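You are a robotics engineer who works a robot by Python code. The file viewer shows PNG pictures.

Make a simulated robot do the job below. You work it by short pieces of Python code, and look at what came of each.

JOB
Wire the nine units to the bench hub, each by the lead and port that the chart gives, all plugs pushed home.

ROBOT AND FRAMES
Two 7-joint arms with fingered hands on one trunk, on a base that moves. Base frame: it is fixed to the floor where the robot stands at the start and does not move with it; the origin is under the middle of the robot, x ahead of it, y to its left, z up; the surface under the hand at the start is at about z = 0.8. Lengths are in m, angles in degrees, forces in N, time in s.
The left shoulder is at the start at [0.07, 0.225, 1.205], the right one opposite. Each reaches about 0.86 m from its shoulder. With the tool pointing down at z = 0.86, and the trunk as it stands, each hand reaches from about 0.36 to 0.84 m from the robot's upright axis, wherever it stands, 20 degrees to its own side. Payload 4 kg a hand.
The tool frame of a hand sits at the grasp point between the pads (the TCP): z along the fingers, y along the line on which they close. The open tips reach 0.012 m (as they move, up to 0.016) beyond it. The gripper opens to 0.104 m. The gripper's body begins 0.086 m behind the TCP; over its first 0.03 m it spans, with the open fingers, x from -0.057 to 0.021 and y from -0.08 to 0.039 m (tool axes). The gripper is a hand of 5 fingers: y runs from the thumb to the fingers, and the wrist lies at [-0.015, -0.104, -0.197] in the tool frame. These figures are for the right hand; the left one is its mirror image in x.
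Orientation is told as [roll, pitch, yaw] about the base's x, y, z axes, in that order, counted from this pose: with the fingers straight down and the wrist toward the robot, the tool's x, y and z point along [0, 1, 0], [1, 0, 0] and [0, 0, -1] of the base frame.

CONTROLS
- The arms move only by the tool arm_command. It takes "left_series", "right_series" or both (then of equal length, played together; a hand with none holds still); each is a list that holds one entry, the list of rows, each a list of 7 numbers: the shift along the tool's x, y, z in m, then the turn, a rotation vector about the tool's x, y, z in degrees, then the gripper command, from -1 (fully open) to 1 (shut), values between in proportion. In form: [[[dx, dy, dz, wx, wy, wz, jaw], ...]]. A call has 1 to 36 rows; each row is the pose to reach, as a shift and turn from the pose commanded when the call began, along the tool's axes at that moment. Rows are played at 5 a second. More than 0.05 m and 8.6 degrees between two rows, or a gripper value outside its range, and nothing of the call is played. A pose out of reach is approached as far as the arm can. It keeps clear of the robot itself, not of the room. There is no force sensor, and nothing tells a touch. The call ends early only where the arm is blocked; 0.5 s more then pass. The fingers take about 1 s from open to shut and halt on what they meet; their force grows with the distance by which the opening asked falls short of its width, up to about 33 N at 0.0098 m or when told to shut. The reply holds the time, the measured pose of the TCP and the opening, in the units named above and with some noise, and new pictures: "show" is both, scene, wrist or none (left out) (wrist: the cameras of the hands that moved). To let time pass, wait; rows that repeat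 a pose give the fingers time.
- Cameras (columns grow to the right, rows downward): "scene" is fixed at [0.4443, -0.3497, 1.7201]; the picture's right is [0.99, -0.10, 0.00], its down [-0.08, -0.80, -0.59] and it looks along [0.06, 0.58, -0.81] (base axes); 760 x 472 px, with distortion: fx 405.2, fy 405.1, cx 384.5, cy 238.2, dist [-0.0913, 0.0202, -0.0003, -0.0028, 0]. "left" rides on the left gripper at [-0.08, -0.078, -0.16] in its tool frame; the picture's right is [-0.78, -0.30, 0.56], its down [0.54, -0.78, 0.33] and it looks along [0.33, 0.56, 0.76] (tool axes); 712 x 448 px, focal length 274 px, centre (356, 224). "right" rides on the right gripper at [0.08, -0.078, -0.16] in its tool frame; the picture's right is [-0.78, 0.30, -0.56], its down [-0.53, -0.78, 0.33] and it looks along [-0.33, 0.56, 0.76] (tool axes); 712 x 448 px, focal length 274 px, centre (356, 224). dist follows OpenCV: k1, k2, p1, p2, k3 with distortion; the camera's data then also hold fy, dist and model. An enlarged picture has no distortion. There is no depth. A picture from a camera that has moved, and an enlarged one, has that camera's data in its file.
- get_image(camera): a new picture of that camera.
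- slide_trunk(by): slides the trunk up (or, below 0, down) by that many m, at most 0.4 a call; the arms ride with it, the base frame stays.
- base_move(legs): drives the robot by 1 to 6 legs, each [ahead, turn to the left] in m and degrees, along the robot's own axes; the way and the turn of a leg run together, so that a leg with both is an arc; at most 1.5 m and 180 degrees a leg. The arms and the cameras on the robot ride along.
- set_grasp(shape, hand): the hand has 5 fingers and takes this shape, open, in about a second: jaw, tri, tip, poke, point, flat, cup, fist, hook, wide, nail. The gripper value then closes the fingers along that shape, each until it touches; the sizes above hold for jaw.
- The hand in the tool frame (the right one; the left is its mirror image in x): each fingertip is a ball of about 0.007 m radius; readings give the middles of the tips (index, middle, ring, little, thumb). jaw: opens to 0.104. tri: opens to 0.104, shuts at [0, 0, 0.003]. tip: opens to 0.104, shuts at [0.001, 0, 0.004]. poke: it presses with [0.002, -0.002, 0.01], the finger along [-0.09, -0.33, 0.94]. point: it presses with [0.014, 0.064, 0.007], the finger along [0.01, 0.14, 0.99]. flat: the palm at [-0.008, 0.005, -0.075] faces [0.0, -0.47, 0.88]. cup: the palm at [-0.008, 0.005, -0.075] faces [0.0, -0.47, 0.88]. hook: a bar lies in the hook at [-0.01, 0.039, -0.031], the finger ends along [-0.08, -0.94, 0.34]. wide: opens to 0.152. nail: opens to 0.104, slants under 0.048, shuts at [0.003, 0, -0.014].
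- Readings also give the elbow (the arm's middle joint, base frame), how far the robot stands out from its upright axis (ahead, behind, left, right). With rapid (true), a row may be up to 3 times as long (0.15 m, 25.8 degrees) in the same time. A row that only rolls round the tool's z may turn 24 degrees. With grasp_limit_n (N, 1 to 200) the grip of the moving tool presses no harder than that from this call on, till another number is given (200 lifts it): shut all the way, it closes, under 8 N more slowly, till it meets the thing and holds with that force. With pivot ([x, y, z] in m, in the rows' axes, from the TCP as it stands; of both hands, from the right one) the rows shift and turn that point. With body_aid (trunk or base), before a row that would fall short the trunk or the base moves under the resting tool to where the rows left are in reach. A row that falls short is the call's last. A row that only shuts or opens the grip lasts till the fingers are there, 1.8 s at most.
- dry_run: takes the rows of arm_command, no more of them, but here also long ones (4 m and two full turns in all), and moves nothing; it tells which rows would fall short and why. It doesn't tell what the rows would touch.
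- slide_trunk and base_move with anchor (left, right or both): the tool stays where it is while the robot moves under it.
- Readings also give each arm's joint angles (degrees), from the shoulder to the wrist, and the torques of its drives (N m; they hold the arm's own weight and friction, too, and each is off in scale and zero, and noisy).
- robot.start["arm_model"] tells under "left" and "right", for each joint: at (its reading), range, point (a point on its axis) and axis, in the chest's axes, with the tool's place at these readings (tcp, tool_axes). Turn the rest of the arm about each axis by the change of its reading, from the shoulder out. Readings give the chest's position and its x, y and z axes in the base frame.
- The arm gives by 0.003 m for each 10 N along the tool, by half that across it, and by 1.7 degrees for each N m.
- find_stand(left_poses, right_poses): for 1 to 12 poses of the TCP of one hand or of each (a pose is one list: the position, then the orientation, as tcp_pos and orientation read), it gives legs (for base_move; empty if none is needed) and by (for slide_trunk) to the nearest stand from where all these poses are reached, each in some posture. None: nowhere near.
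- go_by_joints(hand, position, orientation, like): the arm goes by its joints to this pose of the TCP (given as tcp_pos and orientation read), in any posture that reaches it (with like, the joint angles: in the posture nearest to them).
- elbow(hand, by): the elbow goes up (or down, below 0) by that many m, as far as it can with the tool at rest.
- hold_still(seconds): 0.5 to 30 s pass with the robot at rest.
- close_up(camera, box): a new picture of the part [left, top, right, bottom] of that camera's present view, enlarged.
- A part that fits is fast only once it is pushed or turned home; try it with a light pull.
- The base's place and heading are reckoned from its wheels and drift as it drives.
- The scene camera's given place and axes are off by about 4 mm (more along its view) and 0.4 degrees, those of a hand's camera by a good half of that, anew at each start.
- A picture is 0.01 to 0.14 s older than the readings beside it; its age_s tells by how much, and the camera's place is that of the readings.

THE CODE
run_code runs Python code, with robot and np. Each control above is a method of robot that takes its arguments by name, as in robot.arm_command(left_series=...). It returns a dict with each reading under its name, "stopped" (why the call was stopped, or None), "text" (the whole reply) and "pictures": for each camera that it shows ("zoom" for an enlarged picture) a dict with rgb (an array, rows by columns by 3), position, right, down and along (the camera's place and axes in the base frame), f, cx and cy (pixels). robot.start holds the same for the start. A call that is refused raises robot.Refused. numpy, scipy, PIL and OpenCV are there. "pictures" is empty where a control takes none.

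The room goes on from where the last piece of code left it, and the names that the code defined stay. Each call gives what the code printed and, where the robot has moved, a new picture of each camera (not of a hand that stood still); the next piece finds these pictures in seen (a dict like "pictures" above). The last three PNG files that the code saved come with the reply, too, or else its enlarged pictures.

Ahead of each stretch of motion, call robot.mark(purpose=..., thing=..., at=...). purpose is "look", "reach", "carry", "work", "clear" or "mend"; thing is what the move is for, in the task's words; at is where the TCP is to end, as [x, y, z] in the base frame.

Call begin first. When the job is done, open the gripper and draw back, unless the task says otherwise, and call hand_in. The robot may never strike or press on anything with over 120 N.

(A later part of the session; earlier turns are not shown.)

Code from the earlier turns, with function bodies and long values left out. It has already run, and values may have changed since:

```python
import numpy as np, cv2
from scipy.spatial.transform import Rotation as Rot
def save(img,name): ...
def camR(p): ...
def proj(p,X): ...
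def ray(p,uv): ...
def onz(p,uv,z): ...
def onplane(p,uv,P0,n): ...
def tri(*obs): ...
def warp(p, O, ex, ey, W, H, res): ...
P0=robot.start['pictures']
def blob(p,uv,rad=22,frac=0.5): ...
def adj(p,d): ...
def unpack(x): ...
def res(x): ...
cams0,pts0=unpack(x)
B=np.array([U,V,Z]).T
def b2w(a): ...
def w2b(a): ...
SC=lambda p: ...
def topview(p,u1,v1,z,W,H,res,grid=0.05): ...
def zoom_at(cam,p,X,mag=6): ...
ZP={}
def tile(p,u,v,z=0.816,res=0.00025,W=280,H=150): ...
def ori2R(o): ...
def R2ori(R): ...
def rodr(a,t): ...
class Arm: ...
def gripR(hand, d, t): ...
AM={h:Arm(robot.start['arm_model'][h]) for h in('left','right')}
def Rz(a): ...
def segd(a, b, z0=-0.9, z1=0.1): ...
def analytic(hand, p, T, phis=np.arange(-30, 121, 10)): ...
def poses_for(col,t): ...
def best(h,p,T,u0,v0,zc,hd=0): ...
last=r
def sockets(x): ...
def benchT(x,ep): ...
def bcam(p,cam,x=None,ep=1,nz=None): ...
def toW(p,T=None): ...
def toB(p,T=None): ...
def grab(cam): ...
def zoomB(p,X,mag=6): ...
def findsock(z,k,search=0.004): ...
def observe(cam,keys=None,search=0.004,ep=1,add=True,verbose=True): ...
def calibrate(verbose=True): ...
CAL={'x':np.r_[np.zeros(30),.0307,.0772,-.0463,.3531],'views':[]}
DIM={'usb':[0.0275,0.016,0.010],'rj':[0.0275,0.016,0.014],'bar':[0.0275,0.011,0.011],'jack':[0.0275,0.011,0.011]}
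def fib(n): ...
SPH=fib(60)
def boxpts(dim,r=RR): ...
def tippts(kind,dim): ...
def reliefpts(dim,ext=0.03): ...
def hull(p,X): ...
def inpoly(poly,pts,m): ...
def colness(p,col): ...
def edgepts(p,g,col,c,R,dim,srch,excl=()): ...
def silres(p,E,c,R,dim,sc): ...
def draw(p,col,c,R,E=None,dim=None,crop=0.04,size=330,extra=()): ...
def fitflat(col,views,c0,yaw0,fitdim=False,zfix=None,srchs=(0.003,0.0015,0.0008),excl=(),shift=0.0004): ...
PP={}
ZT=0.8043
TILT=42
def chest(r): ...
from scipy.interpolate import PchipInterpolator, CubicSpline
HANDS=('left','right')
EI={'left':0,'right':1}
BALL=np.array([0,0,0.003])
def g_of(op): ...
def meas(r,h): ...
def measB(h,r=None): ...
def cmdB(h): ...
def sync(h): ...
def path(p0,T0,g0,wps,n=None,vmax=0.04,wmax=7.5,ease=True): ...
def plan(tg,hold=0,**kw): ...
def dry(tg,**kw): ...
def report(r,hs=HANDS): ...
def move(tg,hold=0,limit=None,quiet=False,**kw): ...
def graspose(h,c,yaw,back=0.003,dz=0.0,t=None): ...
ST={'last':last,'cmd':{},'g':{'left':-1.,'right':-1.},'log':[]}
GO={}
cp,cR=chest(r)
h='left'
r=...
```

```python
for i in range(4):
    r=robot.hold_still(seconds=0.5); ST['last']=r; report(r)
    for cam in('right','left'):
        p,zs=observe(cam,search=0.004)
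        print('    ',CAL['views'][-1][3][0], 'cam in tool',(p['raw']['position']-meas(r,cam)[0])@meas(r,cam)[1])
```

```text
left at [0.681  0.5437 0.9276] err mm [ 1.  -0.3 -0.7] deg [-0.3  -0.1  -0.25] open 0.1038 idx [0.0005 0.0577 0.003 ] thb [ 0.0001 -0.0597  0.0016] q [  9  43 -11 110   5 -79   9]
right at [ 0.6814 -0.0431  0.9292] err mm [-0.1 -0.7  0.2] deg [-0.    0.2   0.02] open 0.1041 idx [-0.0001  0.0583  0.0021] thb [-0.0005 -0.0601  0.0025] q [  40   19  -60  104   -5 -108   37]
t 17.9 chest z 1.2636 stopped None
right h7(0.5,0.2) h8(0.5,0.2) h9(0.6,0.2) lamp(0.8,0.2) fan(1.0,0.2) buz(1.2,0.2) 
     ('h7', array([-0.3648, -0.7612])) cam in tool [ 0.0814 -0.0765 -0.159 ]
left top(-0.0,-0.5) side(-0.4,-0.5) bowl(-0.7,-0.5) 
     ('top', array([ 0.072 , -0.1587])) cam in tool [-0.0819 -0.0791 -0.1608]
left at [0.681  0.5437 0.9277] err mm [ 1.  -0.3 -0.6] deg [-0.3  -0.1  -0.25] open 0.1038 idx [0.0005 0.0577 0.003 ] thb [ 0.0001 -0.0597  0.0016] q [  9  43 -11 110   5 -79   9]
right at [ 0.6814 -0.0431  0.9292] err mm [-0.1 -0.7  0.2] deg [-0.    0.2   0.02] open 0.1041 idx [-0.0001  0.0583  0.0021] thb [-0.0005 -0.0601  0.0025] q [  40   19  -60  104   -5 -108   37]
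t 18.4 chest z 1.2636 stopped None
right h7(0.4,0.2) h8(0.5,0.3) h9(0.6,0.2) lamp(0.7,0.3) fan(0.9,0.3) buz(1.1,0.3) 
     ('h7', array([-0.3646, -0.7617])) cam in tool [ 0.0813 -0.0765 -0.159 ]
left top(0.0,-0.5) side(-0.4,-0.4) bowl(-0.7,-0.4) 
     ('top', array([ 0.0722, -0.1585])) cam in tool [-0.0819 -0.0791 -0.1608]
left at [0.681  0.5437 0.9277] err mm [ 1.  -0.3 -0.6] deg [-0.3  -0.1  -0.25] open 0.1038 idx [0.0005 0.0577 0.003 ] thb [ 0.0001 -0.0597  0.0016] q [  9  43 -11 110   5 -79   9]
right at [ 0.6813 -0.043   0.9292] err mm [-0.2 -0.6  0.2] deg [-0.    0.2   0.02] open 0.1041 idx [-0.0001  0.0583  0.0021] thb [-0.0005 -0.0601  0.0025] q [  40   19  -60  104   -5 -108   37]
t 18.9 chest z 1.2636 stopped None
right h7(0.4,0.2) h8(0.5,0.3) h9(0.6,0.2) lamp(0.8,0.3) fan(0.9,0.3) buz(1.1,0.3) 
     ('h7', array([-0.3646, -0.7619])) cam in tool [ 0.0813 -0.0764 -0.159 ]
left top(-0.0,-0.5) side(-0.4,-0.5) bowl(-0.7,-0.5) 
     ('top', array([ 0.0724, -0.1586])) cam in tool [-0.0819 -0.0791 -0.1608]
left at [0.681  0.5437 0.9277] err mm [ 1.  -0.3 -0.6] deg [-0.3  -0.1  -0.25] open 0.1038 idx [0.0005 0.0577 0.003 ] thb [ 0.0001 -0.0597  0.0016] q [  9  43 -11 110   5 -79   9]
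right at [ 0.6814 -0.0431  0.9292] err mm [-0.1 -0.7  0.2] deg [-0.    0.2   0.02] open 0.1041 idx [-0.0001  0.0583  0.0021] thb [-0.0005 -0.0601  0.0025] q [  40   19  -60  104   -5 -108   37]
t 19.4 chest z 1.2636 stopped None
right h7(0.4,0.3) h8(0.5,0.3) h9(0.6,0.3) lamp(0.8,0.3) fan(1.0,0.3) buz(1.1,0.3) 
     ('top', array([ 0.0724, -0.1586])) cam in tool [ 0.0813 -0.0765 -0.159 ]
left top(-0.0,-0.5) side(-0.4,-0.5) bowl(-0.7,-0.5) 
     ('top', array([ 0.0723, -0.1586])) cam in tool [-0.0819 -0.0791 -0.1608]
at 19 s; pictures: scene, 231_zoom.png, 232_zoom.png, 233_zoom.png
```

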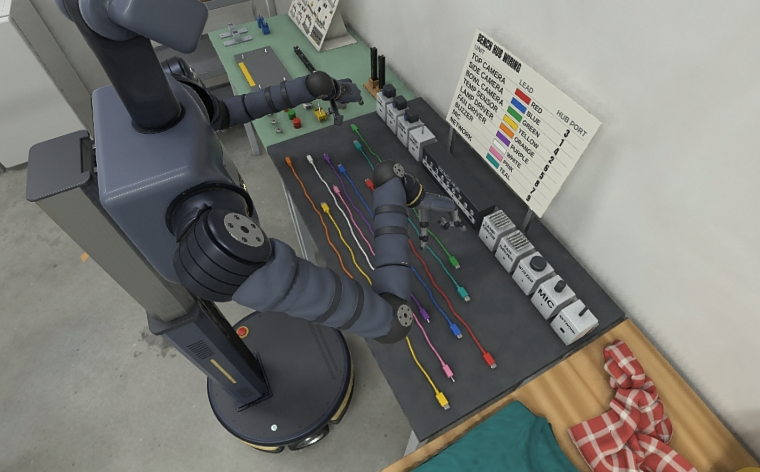

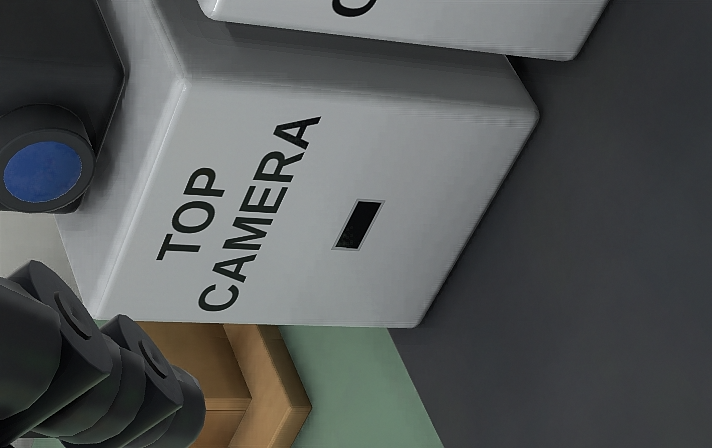

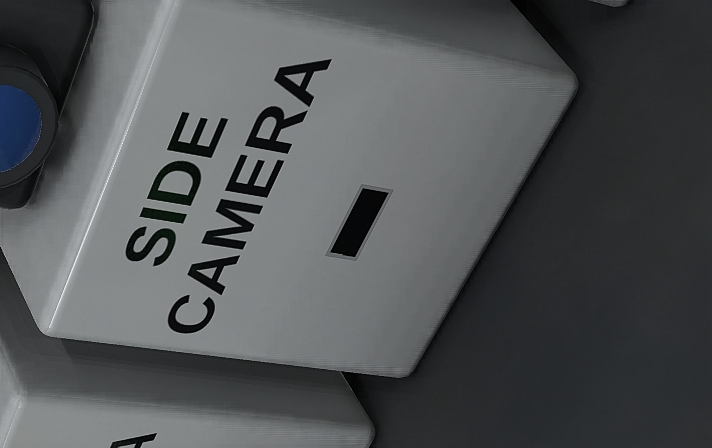

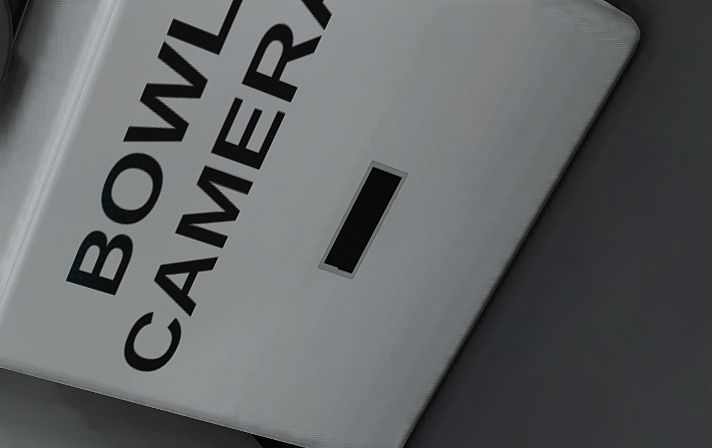

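```python
def camintool(p,pose):
    M=camR(p); return ((np.array(p['position'])-pose[0])@pose[1]*1e3).round(1), M@pose[1]
ref={}
for h in HANDS:
    a,M0=camintool(P0[h],meas(robot.start,h)); ref[h]=M0; print(h,'start',a,'\n',M0)
    f=lambda M:np.degrees(Rot.from_matrix(M.T@M0).as_rotvec()).round(2)
    v=[v for v in CAL['views'] if v[0]==h and v[1]==1][0]
    a,M=camintool(v[2],meas(last,h)); print(h,'after base',a,f(M))
    p=robot.get_image(camera=h)['pictures'][h]
    a,M=camintool(p,meas(ST['last'],h)); print(h,'now vs meas',a,f(M))
    a,M=camintool(p,ST['cmd'][h]); print(h,'now vs cmd',a,f(M))
    cp,cR=chest(ST['last']); pp,TT=AM[h].fk(ST['last'][h+'_joint angles']); a,M=camintool(p,(cp+cR@pp,cR@TT)); print(h,'now vs fk',a,f(M))
    cp,cR=chest(robot.start); pp,TT=AM[h].fk(robot.start[h+'_joint angles']); a,M=camintool(P0[h],(cp+cR@pp,cR@TT)); print(h,'start vs fk',a,f(M))
for v in CAL['views']: print(v[0],v[1],v[2]['position'],len(v[3]))
```

```text
left start [ -81.   -77.7 -159.6] 
 [[-0.7771 -0.2938  0.5567]
 [ 0.5328 -0.7778  0.3333]
 [ 0.335   0.5556  0.7609]]
left after base [ -83.1  -78.6 -160.2] [-0.06  0.02  0.13]
left now vs meas [ -81.9  -79.1 -160.8] [ 0.03  0.04 -0.02]
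left now vs cmd [ -81.4  -79.  -160.6] [-0.19 -0.26  0.13]
left now vs fk [ -83.1  -78.8 -161.7] [0.   0.01 0.02]
left start vs fk [ -81.7  -77.7 -159.5] [ 0.09 -0.02  0.08]
right start [  80.9  -77.7 -158.8] 
 [[-0.7763  0.2968 -0.5561]
 [-0.5339 -0.7786  0.3297]
 [-0.3351  0.5529  0.7629]]
right after base [  78.4  -77.8 -160.6] [-0.15 -0.08 -0.22]
right now vs meas [  81.3  -76.5 -159. ] [-0.17  0.   -0.07]
right now vs cmd [  80.5  -76.4 -159. ] [-0.02  0.   -0.2 ]
right now vs fk [  79.5  -77.2 -158.3] [-0.17 -0.06  0.02]
right start vs fk [  80.   -77.6 -158.6] [-0.04  0.04 -0.03]
scene 0 [ 0.4443 -0.3497  1.7201] 18
left 0 [0.2838 0.3395 1.2862] 10
right 0 [0.3607 0.1295 1.2239] 9
right 1 [0.4047 0.4121 1.2253] 11
left 1 [0.258  0.581  1.2861] 11
right 1 [0.5259 0.3314 1.0115] 6
left 1 [0.257  0.5822 1.3461] 13
right 1 [0.5265 0.332  1.011 ] 6
left 1 [0.4243 0.589  1.0127] 3
right 1 [0.5265 0.3321 1.0109] 6
left 1 [0.4236 0.5869 1.0116] 3
right 1 [0.5265 0.332  1.0109] 6
left 1 [0.4236 0.5869 1.0117] 3
right 1 [0.5265 0.332  1.0109] 6
left 1 [0.4236 0.5869 1.0117] 3
left 1 [0.4236 0.5869 1.0117] 3
at 19 s; pictures: none, as the robot has not moved
```

```python
s=open('lib2.py').read()
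s=s.replace("*sn[i] for i in range(6)]).T","*sn[i]*v[2].get('ns',1.) for i in range(6)]).T").replace("sn=np.r_[[0.00015]*3,[np.radians(0.05)]*3]","sn=np.r_[[0.0003]*3,[np.radians(0.05)]*3]")
s=s.replace("pri=np.r_[.003,.003,.004,","pri=np.r_[.003,.003,.008,").replace(".003,.001,.001,.03,.001,.001,.003,.003]",".003,.001,.001,.03,.002,.004,.01,.01]").replace("[.01]*3,.001,.001,.02,[.02]*2,.003,","[.02]*3,.001,.001,.02,[.03]*2,.02,")
s=s.replace("(x-xp)/pri]","(x-xp)/pri,(x[20]-x[26])/0.0004]")
open('lib2.py','w').write(s); exec(s)
vs=CAL['views']; CAL['views']=[vs[i] for i in(0,1,2,3,4,5,6,13,15)]
for i in(3,4,5): CAL['views'][i][2]['ns']=2.5
calibrate()
for cam in('right','left','scene'): observe(cam,search=0.004,add=False)
gl,gr,gs=grab('left'),grab('right'),grab('scene')
ims=[]
for col,e in(('green',0),('green',1),('teal',0),('teal',1)):
    c0,yaw=PP[col,e]; c0=c0+[-0.001,0,0]
    # the scene picture places the plug; the hand view fixes its height
    zs_=bcam(ZP[col,'LR'[e],'s'],'scene'); old=adj(ZP[col,'LR'[e],'s'],cams0['s'])
    c0=onz(zs_,proj(old,b2w(PP[col,e][0])),PP[col,e][0][2])
    views=[zs_,zoomB((gl,gr)[e],c0,5)]
    x,im,n=fitflat(col,views,c0,yaw,srchs=(0.004,0.002,0.001,0.0008),shift=0.0002); ims.append(np.hstack(im))
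    print(col,e,c0,x[:3],np.degrees(x[3]).round(1),'bottom',(x[2]-x[6]/2).round(4),n,(x[7:]*1e3).round(1))
save(np.vstack([np.hstack(ims[:2]),np.hstack(ims[2:])]),'a.png')
```

```text
rms 0.37 9 views
scene [ 2.2  1.  -9.2] mm [ 0.03  0.25 -0.06] deg +- [2.5 2.2 1.7] mm [0.09 0.13 0.13] deg
left [ 0.2 -1.   1.3] mm [-0.27 -0.11 -0.05] deg +- [1.  1.4 1. ] mm [0.09 0.07 0.09] deg
right [-2.1  1.6 -1.1] mm [0.1  0.08 0.02] deg +- [0.9 1.4 1.1] mm [0.1  0.08 0.11] deg
ep0 [ 5.6  2.  -5.5] mm [-0.    0.    0.06] deg +- [1.7 1.  0.9] mm [0.05 0.06 0.11] deg
ep1 [ 8.5  3.  -5.3] mm [ 0.02 -0.    0.01] deg +- [1.5 0.8 0.8] mm [0.05 0.06 0.09] deg
[ 0.031   0.078  -0.0489  0.3553]
right h7(0.2,0.3) h8(0.3,0.3) h9(0.4,0.3) lamp(0.4,0.3) fan(0.5,0.3) buz(0.6,0.3) 
left top(-0.0,0.1) side(-0.1,0.1) bowl(-0.0,-0.1) 
scene h1(-0.3,0.0) h2(-0.2,-0.0) h3(-0.3,0.0) h4(-0.2,-0.0) h5(-0.2,-0.1) h6(-0.2,0.4) h7(-0.2,0.3) h8(-0.2,0.4) h9(-0.2,0.4) lamp(0.0,-0.0) fan(0.0,-0.1) buz(-0.1,0.2) mic(-0.2,0.1) net(-0.2,0.2) top(-0.6,-0.1) side(-0.4,-0.1) bowl(-0.4,-0.2) temp(-0.2,0.1) 
green 0 [0.7229 0.5721 0.8088] [0.7224 0.5708 0.8101] 89.9 bottom 0.8053 [45, 136] [ 0.1 -0.2 -0.1 -0.1  0.2  0.1]
green 1 [ 0.723  -0.0607  0.8087] [ 0.7234 -0.0597  0.8088] -90.0 bottom 0.804 [52, 140] [-0.1 -0.2 -0.1  0.1  0.2  0.1]
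teal 0 [0.6928 0.4798 0.8104] [0.6925 0.4787 0.8117] 89.7 bottom 0.8056 [52, 142] [ 0.1 -0.3 -0.1 -0.1  0.3  0.1]
teal 1 [ 0.6895 -0.1531  0.8104] [ 0.6902 -0.1521  0.8102] -91.3 bottom 0.8041 [57, 119] [-0.1 -0.1 -0.   0.1  0.1  0. ]
at 19 s; pictures: a.png
```

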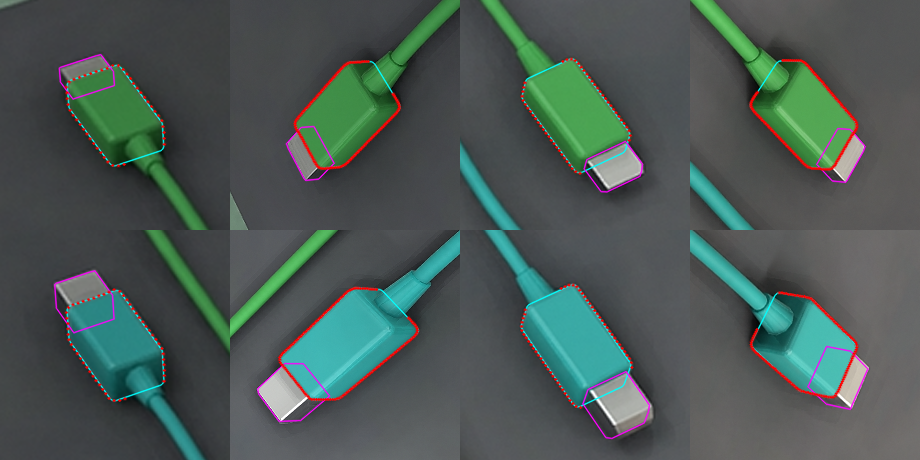

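```python
for k in DIM: DIM[k]=[a*1.011 for a in DIM[k]]
ZT=0.8047
PP['green',0]=(np.array([0.7224,0.5708,0.8095]),89.9); PP['green',1]=(np.array([0.7234,-0.0597,0.8095]),-89.8)
robot.mark(purpose='reach',thing='green lead, both plugs',at=list(toW(PP['green',1][0])))
tg={}
for h in HANDS:
    p,T=graspose(h,*PP['green',EI[h]]); g=g_of(0.026)
    tg[h]=[(p+[-0.004,0,0.045],T,g),(p+[0,0,0.012],T,g,2)]
d=dry(tg,vmax=0.025)
```

```text
6 rows; every row is in reach
left fingertips at the last pose, as now bent (base frame): [[0.524, 0.82, 0.819], [0.475, 0.773, 0.862], [0.47, 0.778, 0.878], [0.468, 0.781, 0.891], [0.414, 0.777, 0.819]]
right fingertips at the last pose, as now bent (base frame): [[0.754, 0.241, 0.819], [0.687, 0.243, 0.862], [0.686, 0.235, 0.878], [0.687, 0.232, 0.891], [0.644, 0.198, 0.819]]
at 19 s; pictures: scene
```

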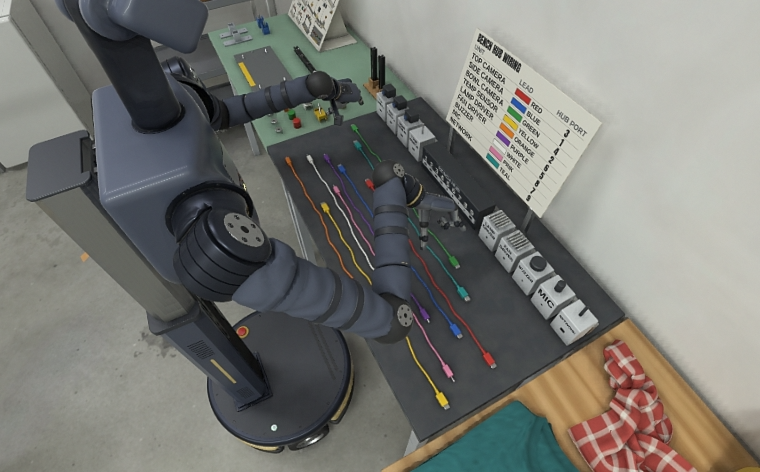

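```python
r=move(tg,vmax=0.02,hold=2)
def tips(h,r=None):
    r=r or ST['last']; p,T=measB(h,r); ft=np.array(r[h+'_fingertips']); return p+ft@T.T
def balls(h): return [c+SPH*0.007 for c in tips(h)[[0,4]]]
ims=[]
for h in HANDS:
    p,_=observe(h,search=0.004); c0,yaw=PP['green',EI[h]]; z=zoomB(p,c0+[0,0,0.006],6); zs_=zoomB(grab('scene'),c0)
    ims.append(np.hstack([draw(q,'green',c0,Rz(yaw),crop=0.035,size=500,extra=balls(h)) for q in(z,zs_)]))
save(np.vstack(ims),'a.png')
```

```text
left at [0.7231 0.5647 0.8254] err mm [ 0.7 -1.1 -0.5] deg [-0.02  0.2  -0.  ] open 0.0225 idx [-0.0008  0.0206  0.0036] thb [-0.0005 -0.021   0.0027] q [ 14  35 -20  86 -12 -63  14]
right at [ 0.7235 -0.0549  0.8262] err mm [ 0.1 -0.2  0.2] deg [ 0.18  0.01 -0.  ] open 0.0233 idx [-0.0003  0.0193  0.0042] thb [ 0.0001 -0.0196  0.0028] q [ 39  14 -67  78 -12 -92  42]
t 21.4 chest z 1.2655 stopped None
left side(1.0,-0.4) 
right h8(-0.4,1.5) h9(-0.6,1.5) lamp(-1.3,1.6)
at 21 s; pictures: scene, right, left, a.png
```

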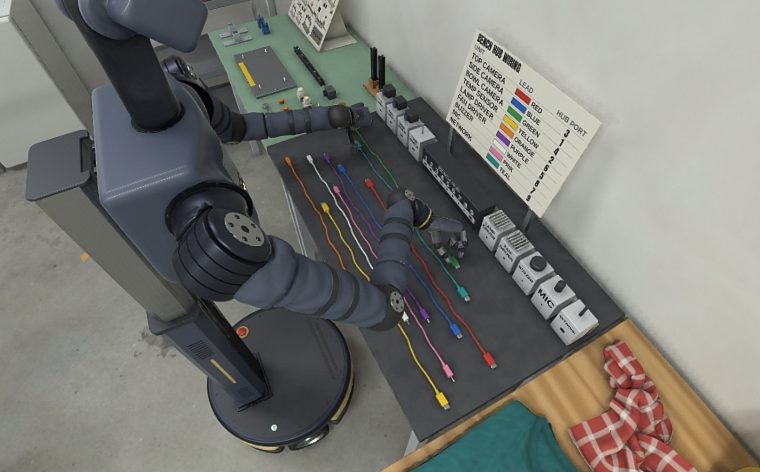

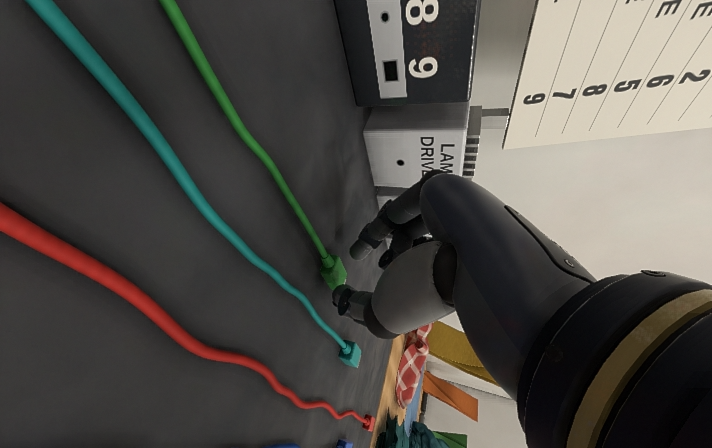

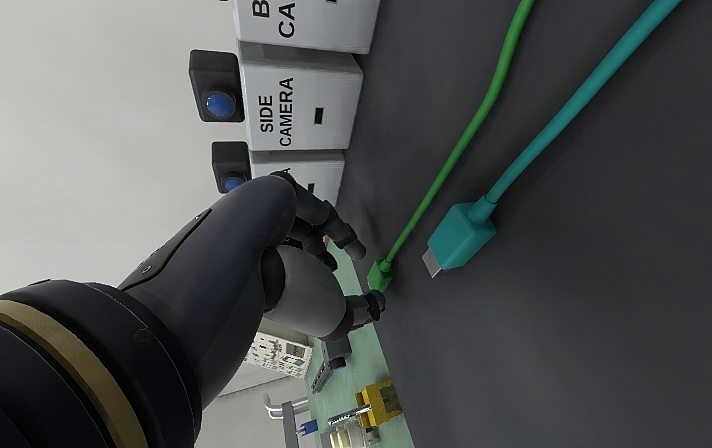

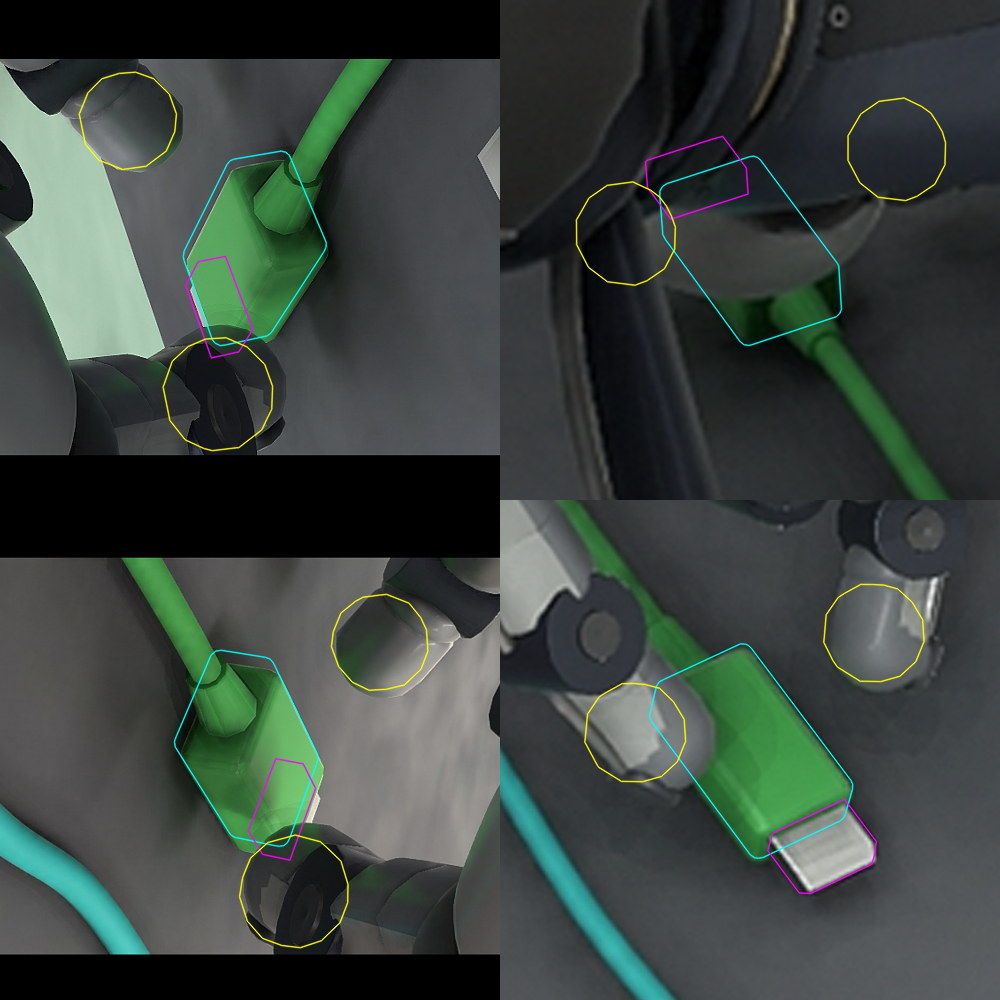

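```python
r=robot.hold_still(seconds=0.5); ST['last']=r; report(r)
CAL['views']=CAL['views'][:-2]
ims=[]
for h in HANDS:
    p,_=observe(h,search=0.004); c0,yaw=PP['green',EI[h]]; z=zoomB(p,c0+[0,0,0.012],5); zs_=zoomB(grab('scene'),c0)
    ims.append(np.hstack([draw(q,'green',c0,Rz(yaw),crop=0.04,size=600,extra=balls(h)) for q in(z,zs_)]))
save(np.vstack(ims),'a.png')
```

```text
left at [0.7233 0.5646 0.8256] err mm [ 0.9 -1.2 -0.3] deg [-0.02  0.2  -0.  ] open 0.0225 idx [-0.0008  0.0206  0.0036] thb [-0.0005 -0.021   0.0027] q [ 14  35 -20  86 -12 -63  14]
right at [ 0.7235 -0.0549  0.8264] err mm [ 0.1 -0.2  0.4] deg [ 0.18  0.01 -0.  ] open 0.0265 idx [-0.0003  0.0193  0.0042] thb [ 0.0002 -0.0212  0.002 ] q [ 39  14 -67  78 -12 -93  42]
t 21.9 chest z 1.2655 stopped None
left side(0.8,0.2) 
right h8(-0.3,1.7) h9(-0.5,1.8) lamp(-1.1,1.8)
at 22 s; pictures: scene, right, a.png
```

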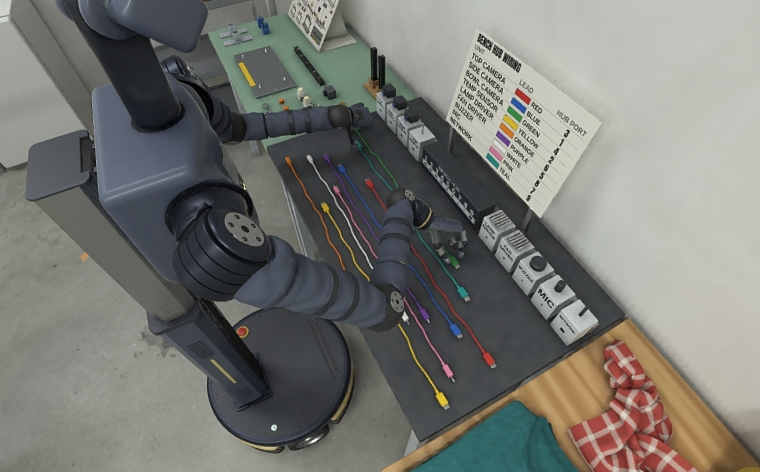

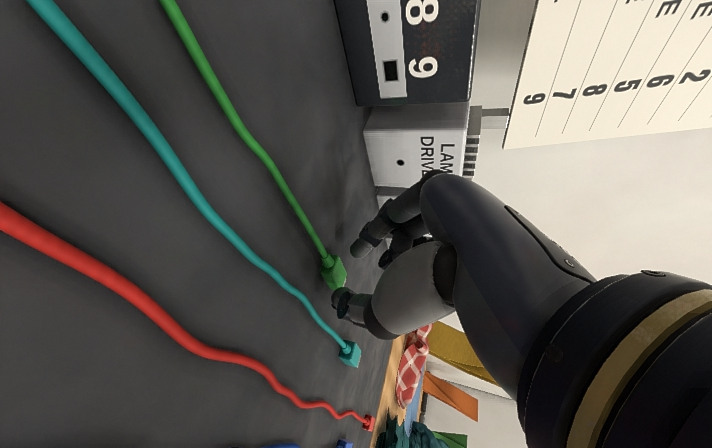

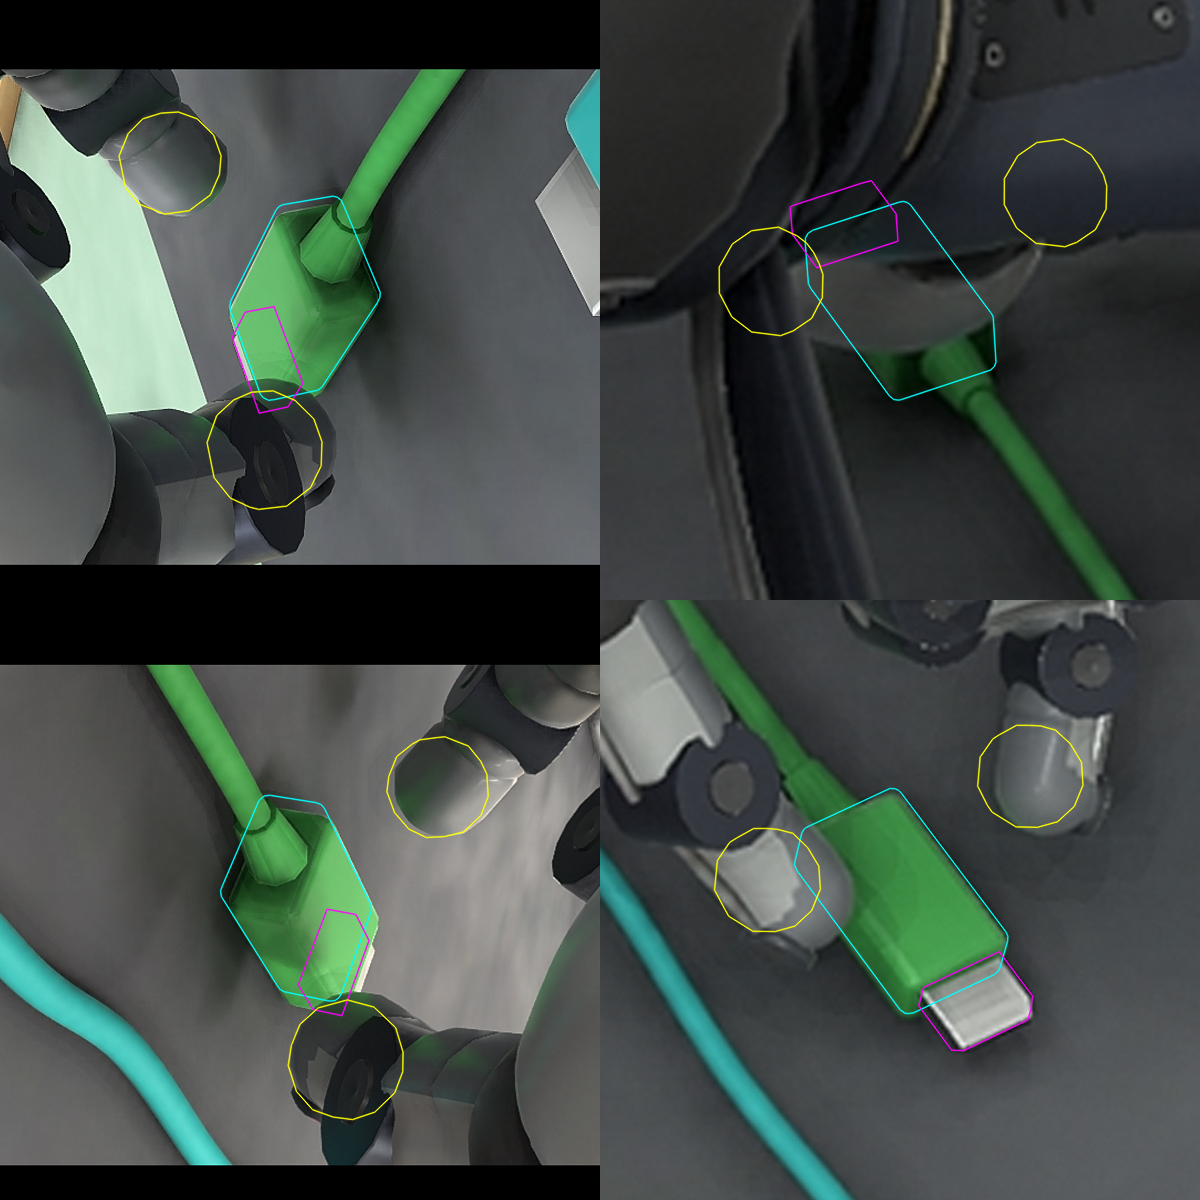

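```python
calibrate(False)
def rel(h,d,g=None,rot=None,n=None):
    p,T=cmdB(h); T2=T if rot is None else Rot.from_rotvec(np.radians(rot)).as_matrix()@T
    return (p+np.array(d),T2,g) if n is None else (p+np.array(d),T2,g,n)
r=move({'left':[rel('left',[-0.0006,0,-0.0113])],'right':[rel('right',[-0.0007,0,-0.0108])]},vmax=0.004,hold=2)
ims=[]
for h in HANDS:
    p,_=observe(h,search=0.004,add=False); c0,yaw=PP['green',EI[h]]; z=zoomB(p,c0+[0,0,0.006],5); zs_=zoomB(grab('scene'),c0)
    ims.append(np.hstack([draw(q,'green',c0,Rz(yaw),crop=0.035,size=600,extra=balls(h)) for q in(z,zs_)]))
    print(r[h+'_joint torques'],ST['log'][-2][h+'_joint torques'])
save(np.vstack(ims),'a.png')
```

```text
left at [0.7235 0.5638 0.8159] err mm [ 0.5 -0.6  2.3] deg [-0.02 -0.1   0.1 ] open 0.0264 idx [-0.0008  0.0206  0.0036] thb [-0.0001 -0.0212  0.0022] q [ 14  34 -21  84 -13 -61  15]
right at [ 0.7243 -0.0558  0.8148] err mm [0.5 0.4 0.7] deg [ 0.18 -0.09 -0.  ] open 0.0271 idx [0.0005 0.0202 0.0044] thb [-0.0015 -0.0213  0.0031] q [ 38  13 -68  76 -13 -91  42]
t 23.3 chest z 1.266 stopped None
left side(2.0,-0.2) 
[9.34, 6.68, 3.98, 4.45, -0.26, 0.45, 0.14] [11.95, 7.52, 4.86, 5.3, -0.67, 0.53, 0.03]
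right h8(0.0,-1.6) h9(0.3,-1.6) lamp(0.7,-1.6) 
[18.29, -0.9, 4.78, 3.68, -0.76, 0.09, 0.08] [19.59, -0.3, 6.43, 3.53, -1.23, -0.12, 0.0]
at 23 s; pictures: scene, right, left, a.png
```

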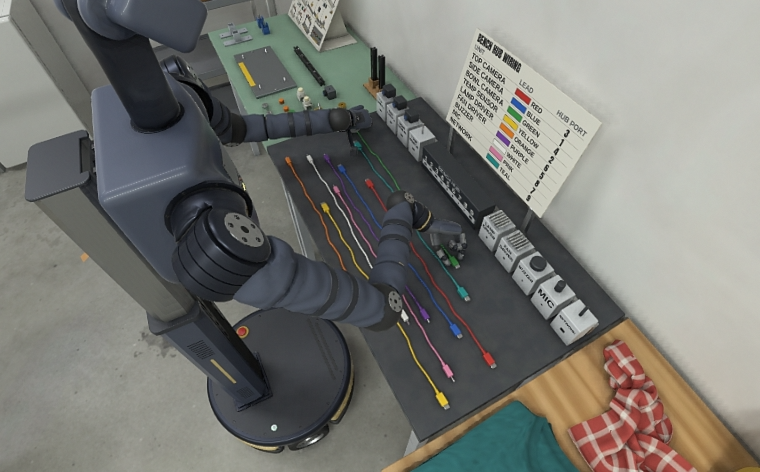

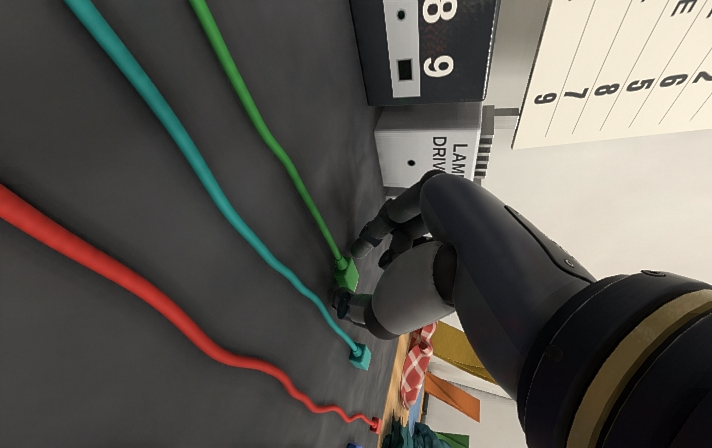

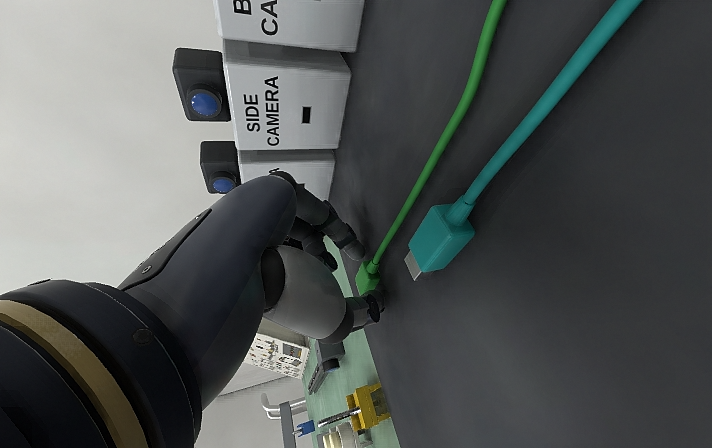

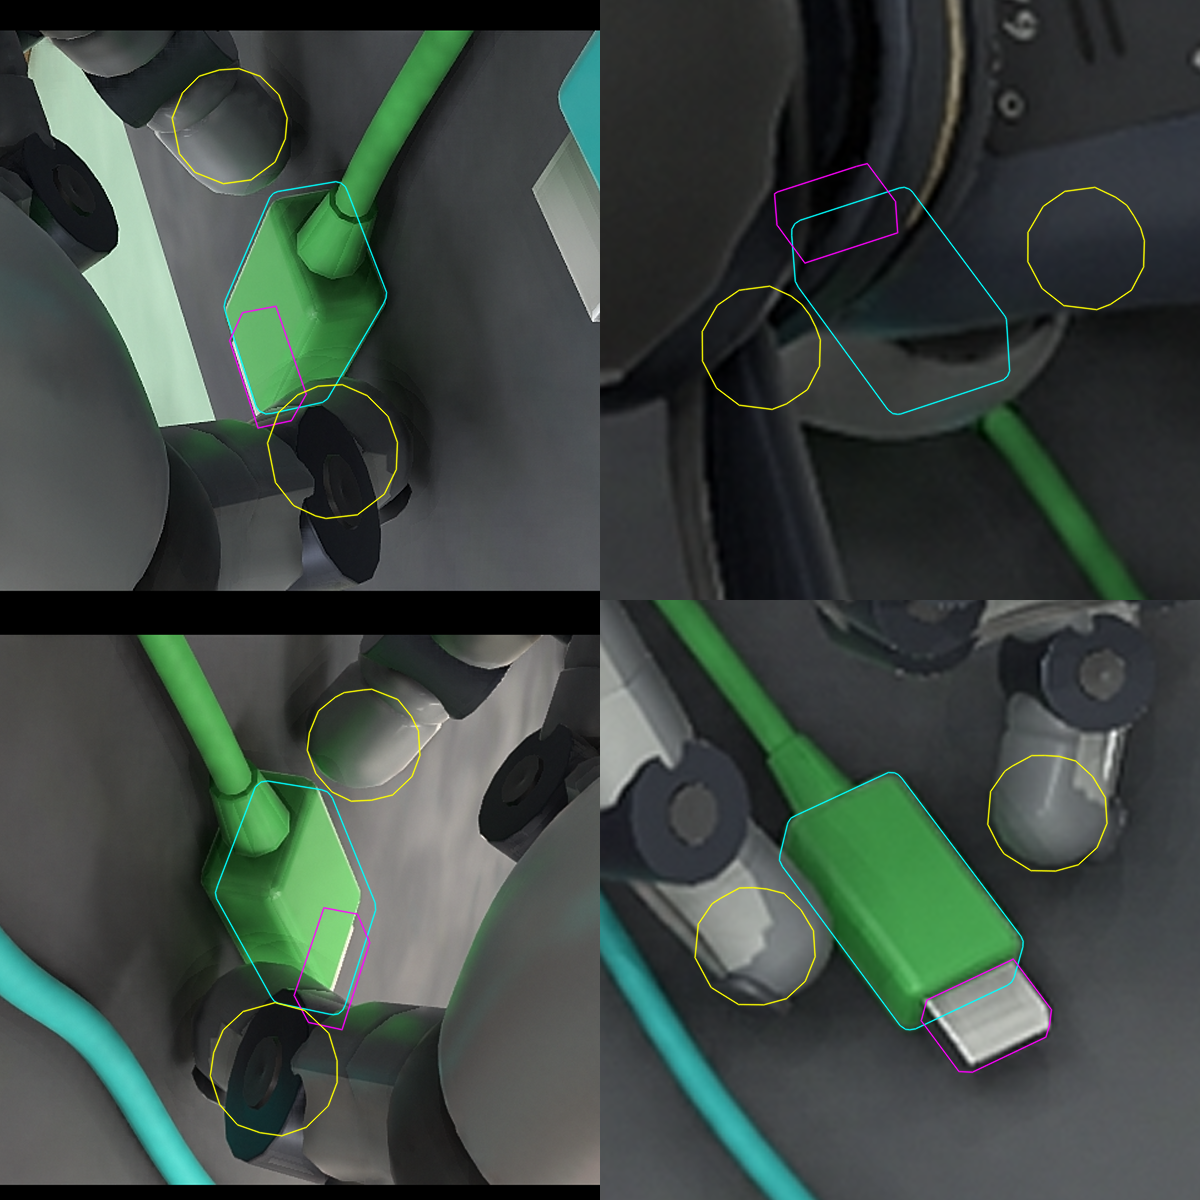

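```python
def shiftcam(p,d): q=dict(p); q['position']=np.asarray(p['position'])+d; return q
def gam(im,g=0.6): return (255*(im/255.)**g).astype(np.uint8)
def crop(p,X,half,size,up=True):
    """virtual pinhole view looking at X, upright; returns camera dict"""
    o=np.asarray(p['position'],float); a=np.asarray(X)-o; D=np.linalg.norm(a); a/=D
    rt=np.cross(a,[0,0,1.]); rt/=np.linalg.norm(rt); dn=np.cross(a,rt); W,H=(size,size) if np.isscalar(size) else size; res=2*half/W
    q={'position':o,'right':rt,'down':dn,'along':a,'f':D/res,'cx':W/2,'cy':H/2,'cam':p.get('cam')}
    q['rgb']=warp(p,np.asarray(X)-rt*res*W/2-dn*res*H/2,rt,dn,W,H,res); return q
def ticks(im,step=50):
    im=im.copy()
    for x in range(0,im.shape[1],step):
        for y in range(0,im.shape[0],step): cv2.circle(im,(x,y),1,(255,255,0),-1)
    for x in range(0,im.shape[1],2*step): cv2.putText(im,str(x),(x+2,12),0,0.4,(255,255,0),1)
    for y in range(2*step,im.shape[0],2*step): cv2.putText(im,str(y),(2,y-2),0,0.4,(255,255,0),1)
    return im
FV={}
for h,cam in(('right','right'),('right','scene'),('left','left')):
    c0,yaw=PP['green',EI[h]]; z=zoomB(grab(cam),c0+[0,0,0.003],6)
    x,im,n=fitflat('green',[z],c0,yaw,zfix=c0[2],srchs=(0.0025,0.0015,0.0008),shift=1e-5)
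    print(h,cam,(x[:3]-c0)*1e3,np.degrees(x[3]),n)
    FV[h,cam]=crop(shiftcam(z,c0-x[:3]),c0,0.032,(900,600))
    save(ticks(gam(draw(FV[h,cam],'green',c0,Rz(yaw),crop=0.032,size=900)[150:750])),'f_%s_%s.png'%(h,cam))
```

```text
right right [ 1.459  -0.2104 -2.5186] -89.24869095370293 [106]
right scene [-0.0588 -0.0053 -0.0001] -90.30047452419836 [53]
left left [-0.4578  0.5781 -0.1729] 89.30676178046522 [112]
at 23 s; pictures: f_right_right.png, f_right_scene.png, f_left_left.png
```

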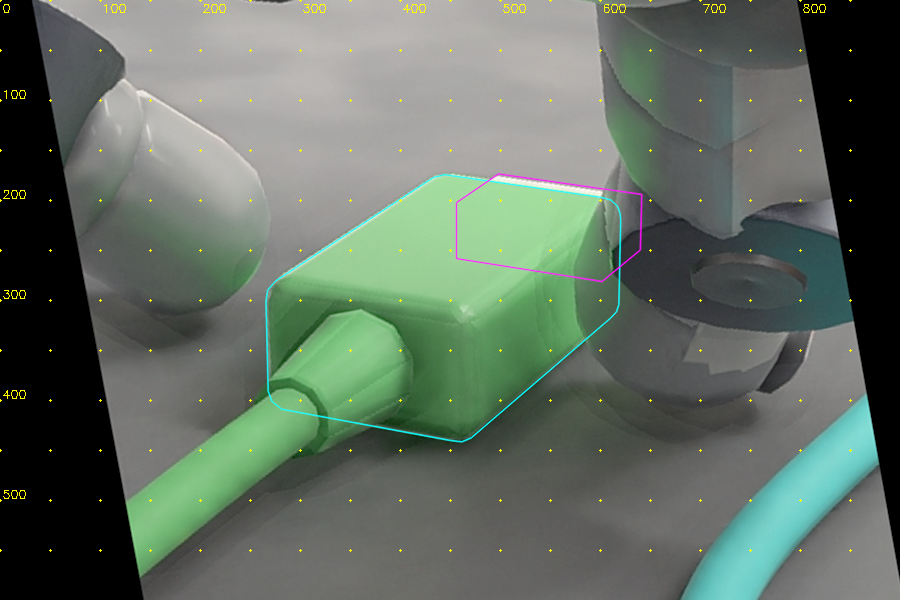

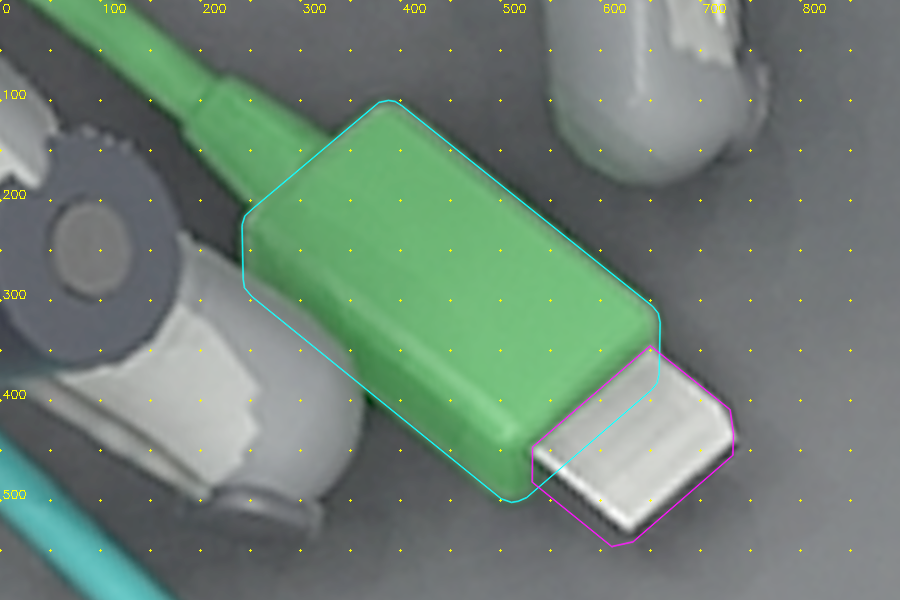

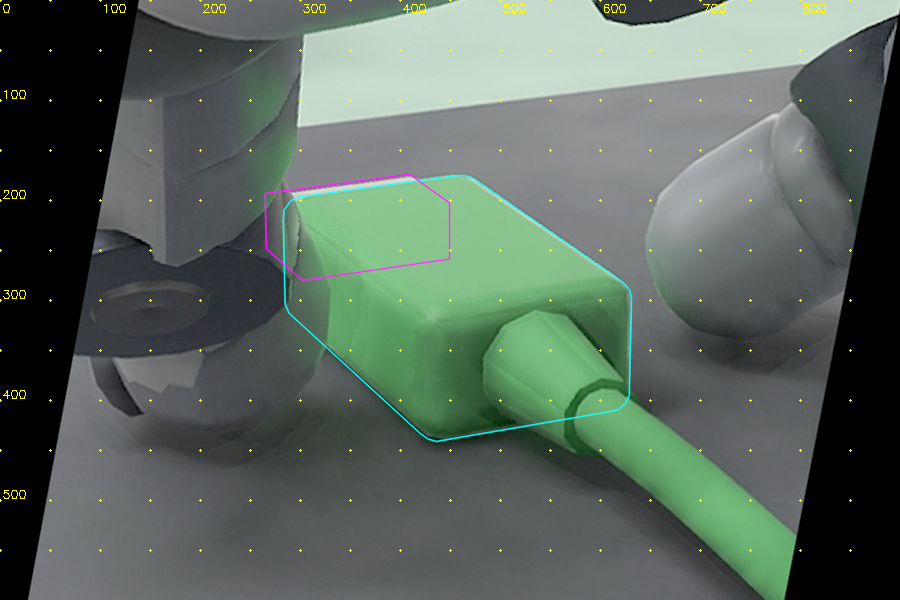

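```python
c0=PP['green',1][0]
for nm,a,b in(('index',(177,220),(645,95)),('thumb',(680,304),(260,415))):
    X,e=tri((FV['right','right'],a),(FV['right','scene'],b)); print(nm,((X-c0)*1e3).round(1),'above mat',((X[2]-ZT)*1e3).round(1),e, 'in tool',((X-measB('right')[0])@measB('right')[1]*1e3).round(1),((X-cmdB('right')[0])@cmdB('right')[1]*1e3).round(1))
print('readings',((tips('right')[[0,4]]-c0)*1e3).round(1))
c1=PP['green',0][0]; print('readings L',((tips('left')[[0,4]]-c1)*1e3).round(1))
for nm,a,dv in(('index',(738,244),-0.003),('thumb',(222,324),-0.001)):
    for dd in(-0.001,0,0.001):
        X=onplane(FV['left','left'],a,c1+[0,dv+dd,0],np.array([0,1.,0])); print(nm,((X-c1)*1e3).round(1),'above mat',((X[2]-ZT)*1e3).round(1))
```

```text
index [21.3  1.2  3.1] above mat 7.9 [0.0003, 0.0003] in tool [-0.6 20.3  3.6] [-0.8 20.8  2.8]
thumb [-17.8   1.3   3. ] above mat 7.8 [0.0, 0.0] in tool [ -0.4 -18.8   3.4] [ -0.6 -18.3   2.6]
readings [[ 21.2   1.4   1.7]
 [-20.3   0.7   3.9]]
readings L [[ 21.7  -5.2   3.2]
 [-20.1  -5.6   4.6]]
index [21.  -4.   2.5] above mat 7.3
index [21.6 -3.   2.1] above mat 6.9
index [22.2 -2.   1.7] above mat 6.5
thumb [-17.8  -2.    1.6] above mat 6.4
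thumb [-17.5  -1.    1.2] above mat 6.0
thumb [-17.1   0.    0.8] above mat 5.6
at 23 s; pictures: none, as the robot has not moved
```

```python
r=move({'left':[rel('left',[-0.0013,0,0.0003],g_of(0.021),n=1),rel('left',[-0.0013,0,0.0003],1.,n=1)],'right':[rel('right',[-0.0013,0,-0.0004],g_of(0.021),n=1),rel('right',[-0.0013,0,-0.0004],1.,n=1)]},hold=3,limit=22)
for h,cam in(('right','right'),('right','scene'),('left','left')):
    c0,yaw=PP['green',EI[h]]; z=zoomB(grab(cam),c0+[0,0,0.003],6)
    q=crop(z,c0,0.032,(900,600))
    save(ticks(gam(draw(q,'green',c0,Rz(yaw),crop=0.032,size=900)[150:750])),'f_%s_%s.png'%(h,cam))
```

```text
left at [0.7225 0.564  0.8141] err mm [ 0.8 -0.3  0.2] deg [-0.02 -0.1  -0.1 ] open 0.016 idx [-0.0009  0.0111  0.0029] thb [-0.0001 -0.0127  0.0018] q [ 13  34 -20  84 -13 -61  15]
right at [ 0.7219 -0.0555  0.8146] err mm [-0.7  0.7  0.9] deg [ 0.18 -0.09 -0.  ] open 0.0178 idx [0.0018 0.0121 0.0032] thb [ 0.0001 -0.0131  0.0015] q [ 38  13 -68  77 -13 -91  42]
t 24.8 chest z 1.2659 stopped None
at 25 s; pictures: scene, right, left, f_right_right.png, f_right_scene.png, f_left_left.png
```

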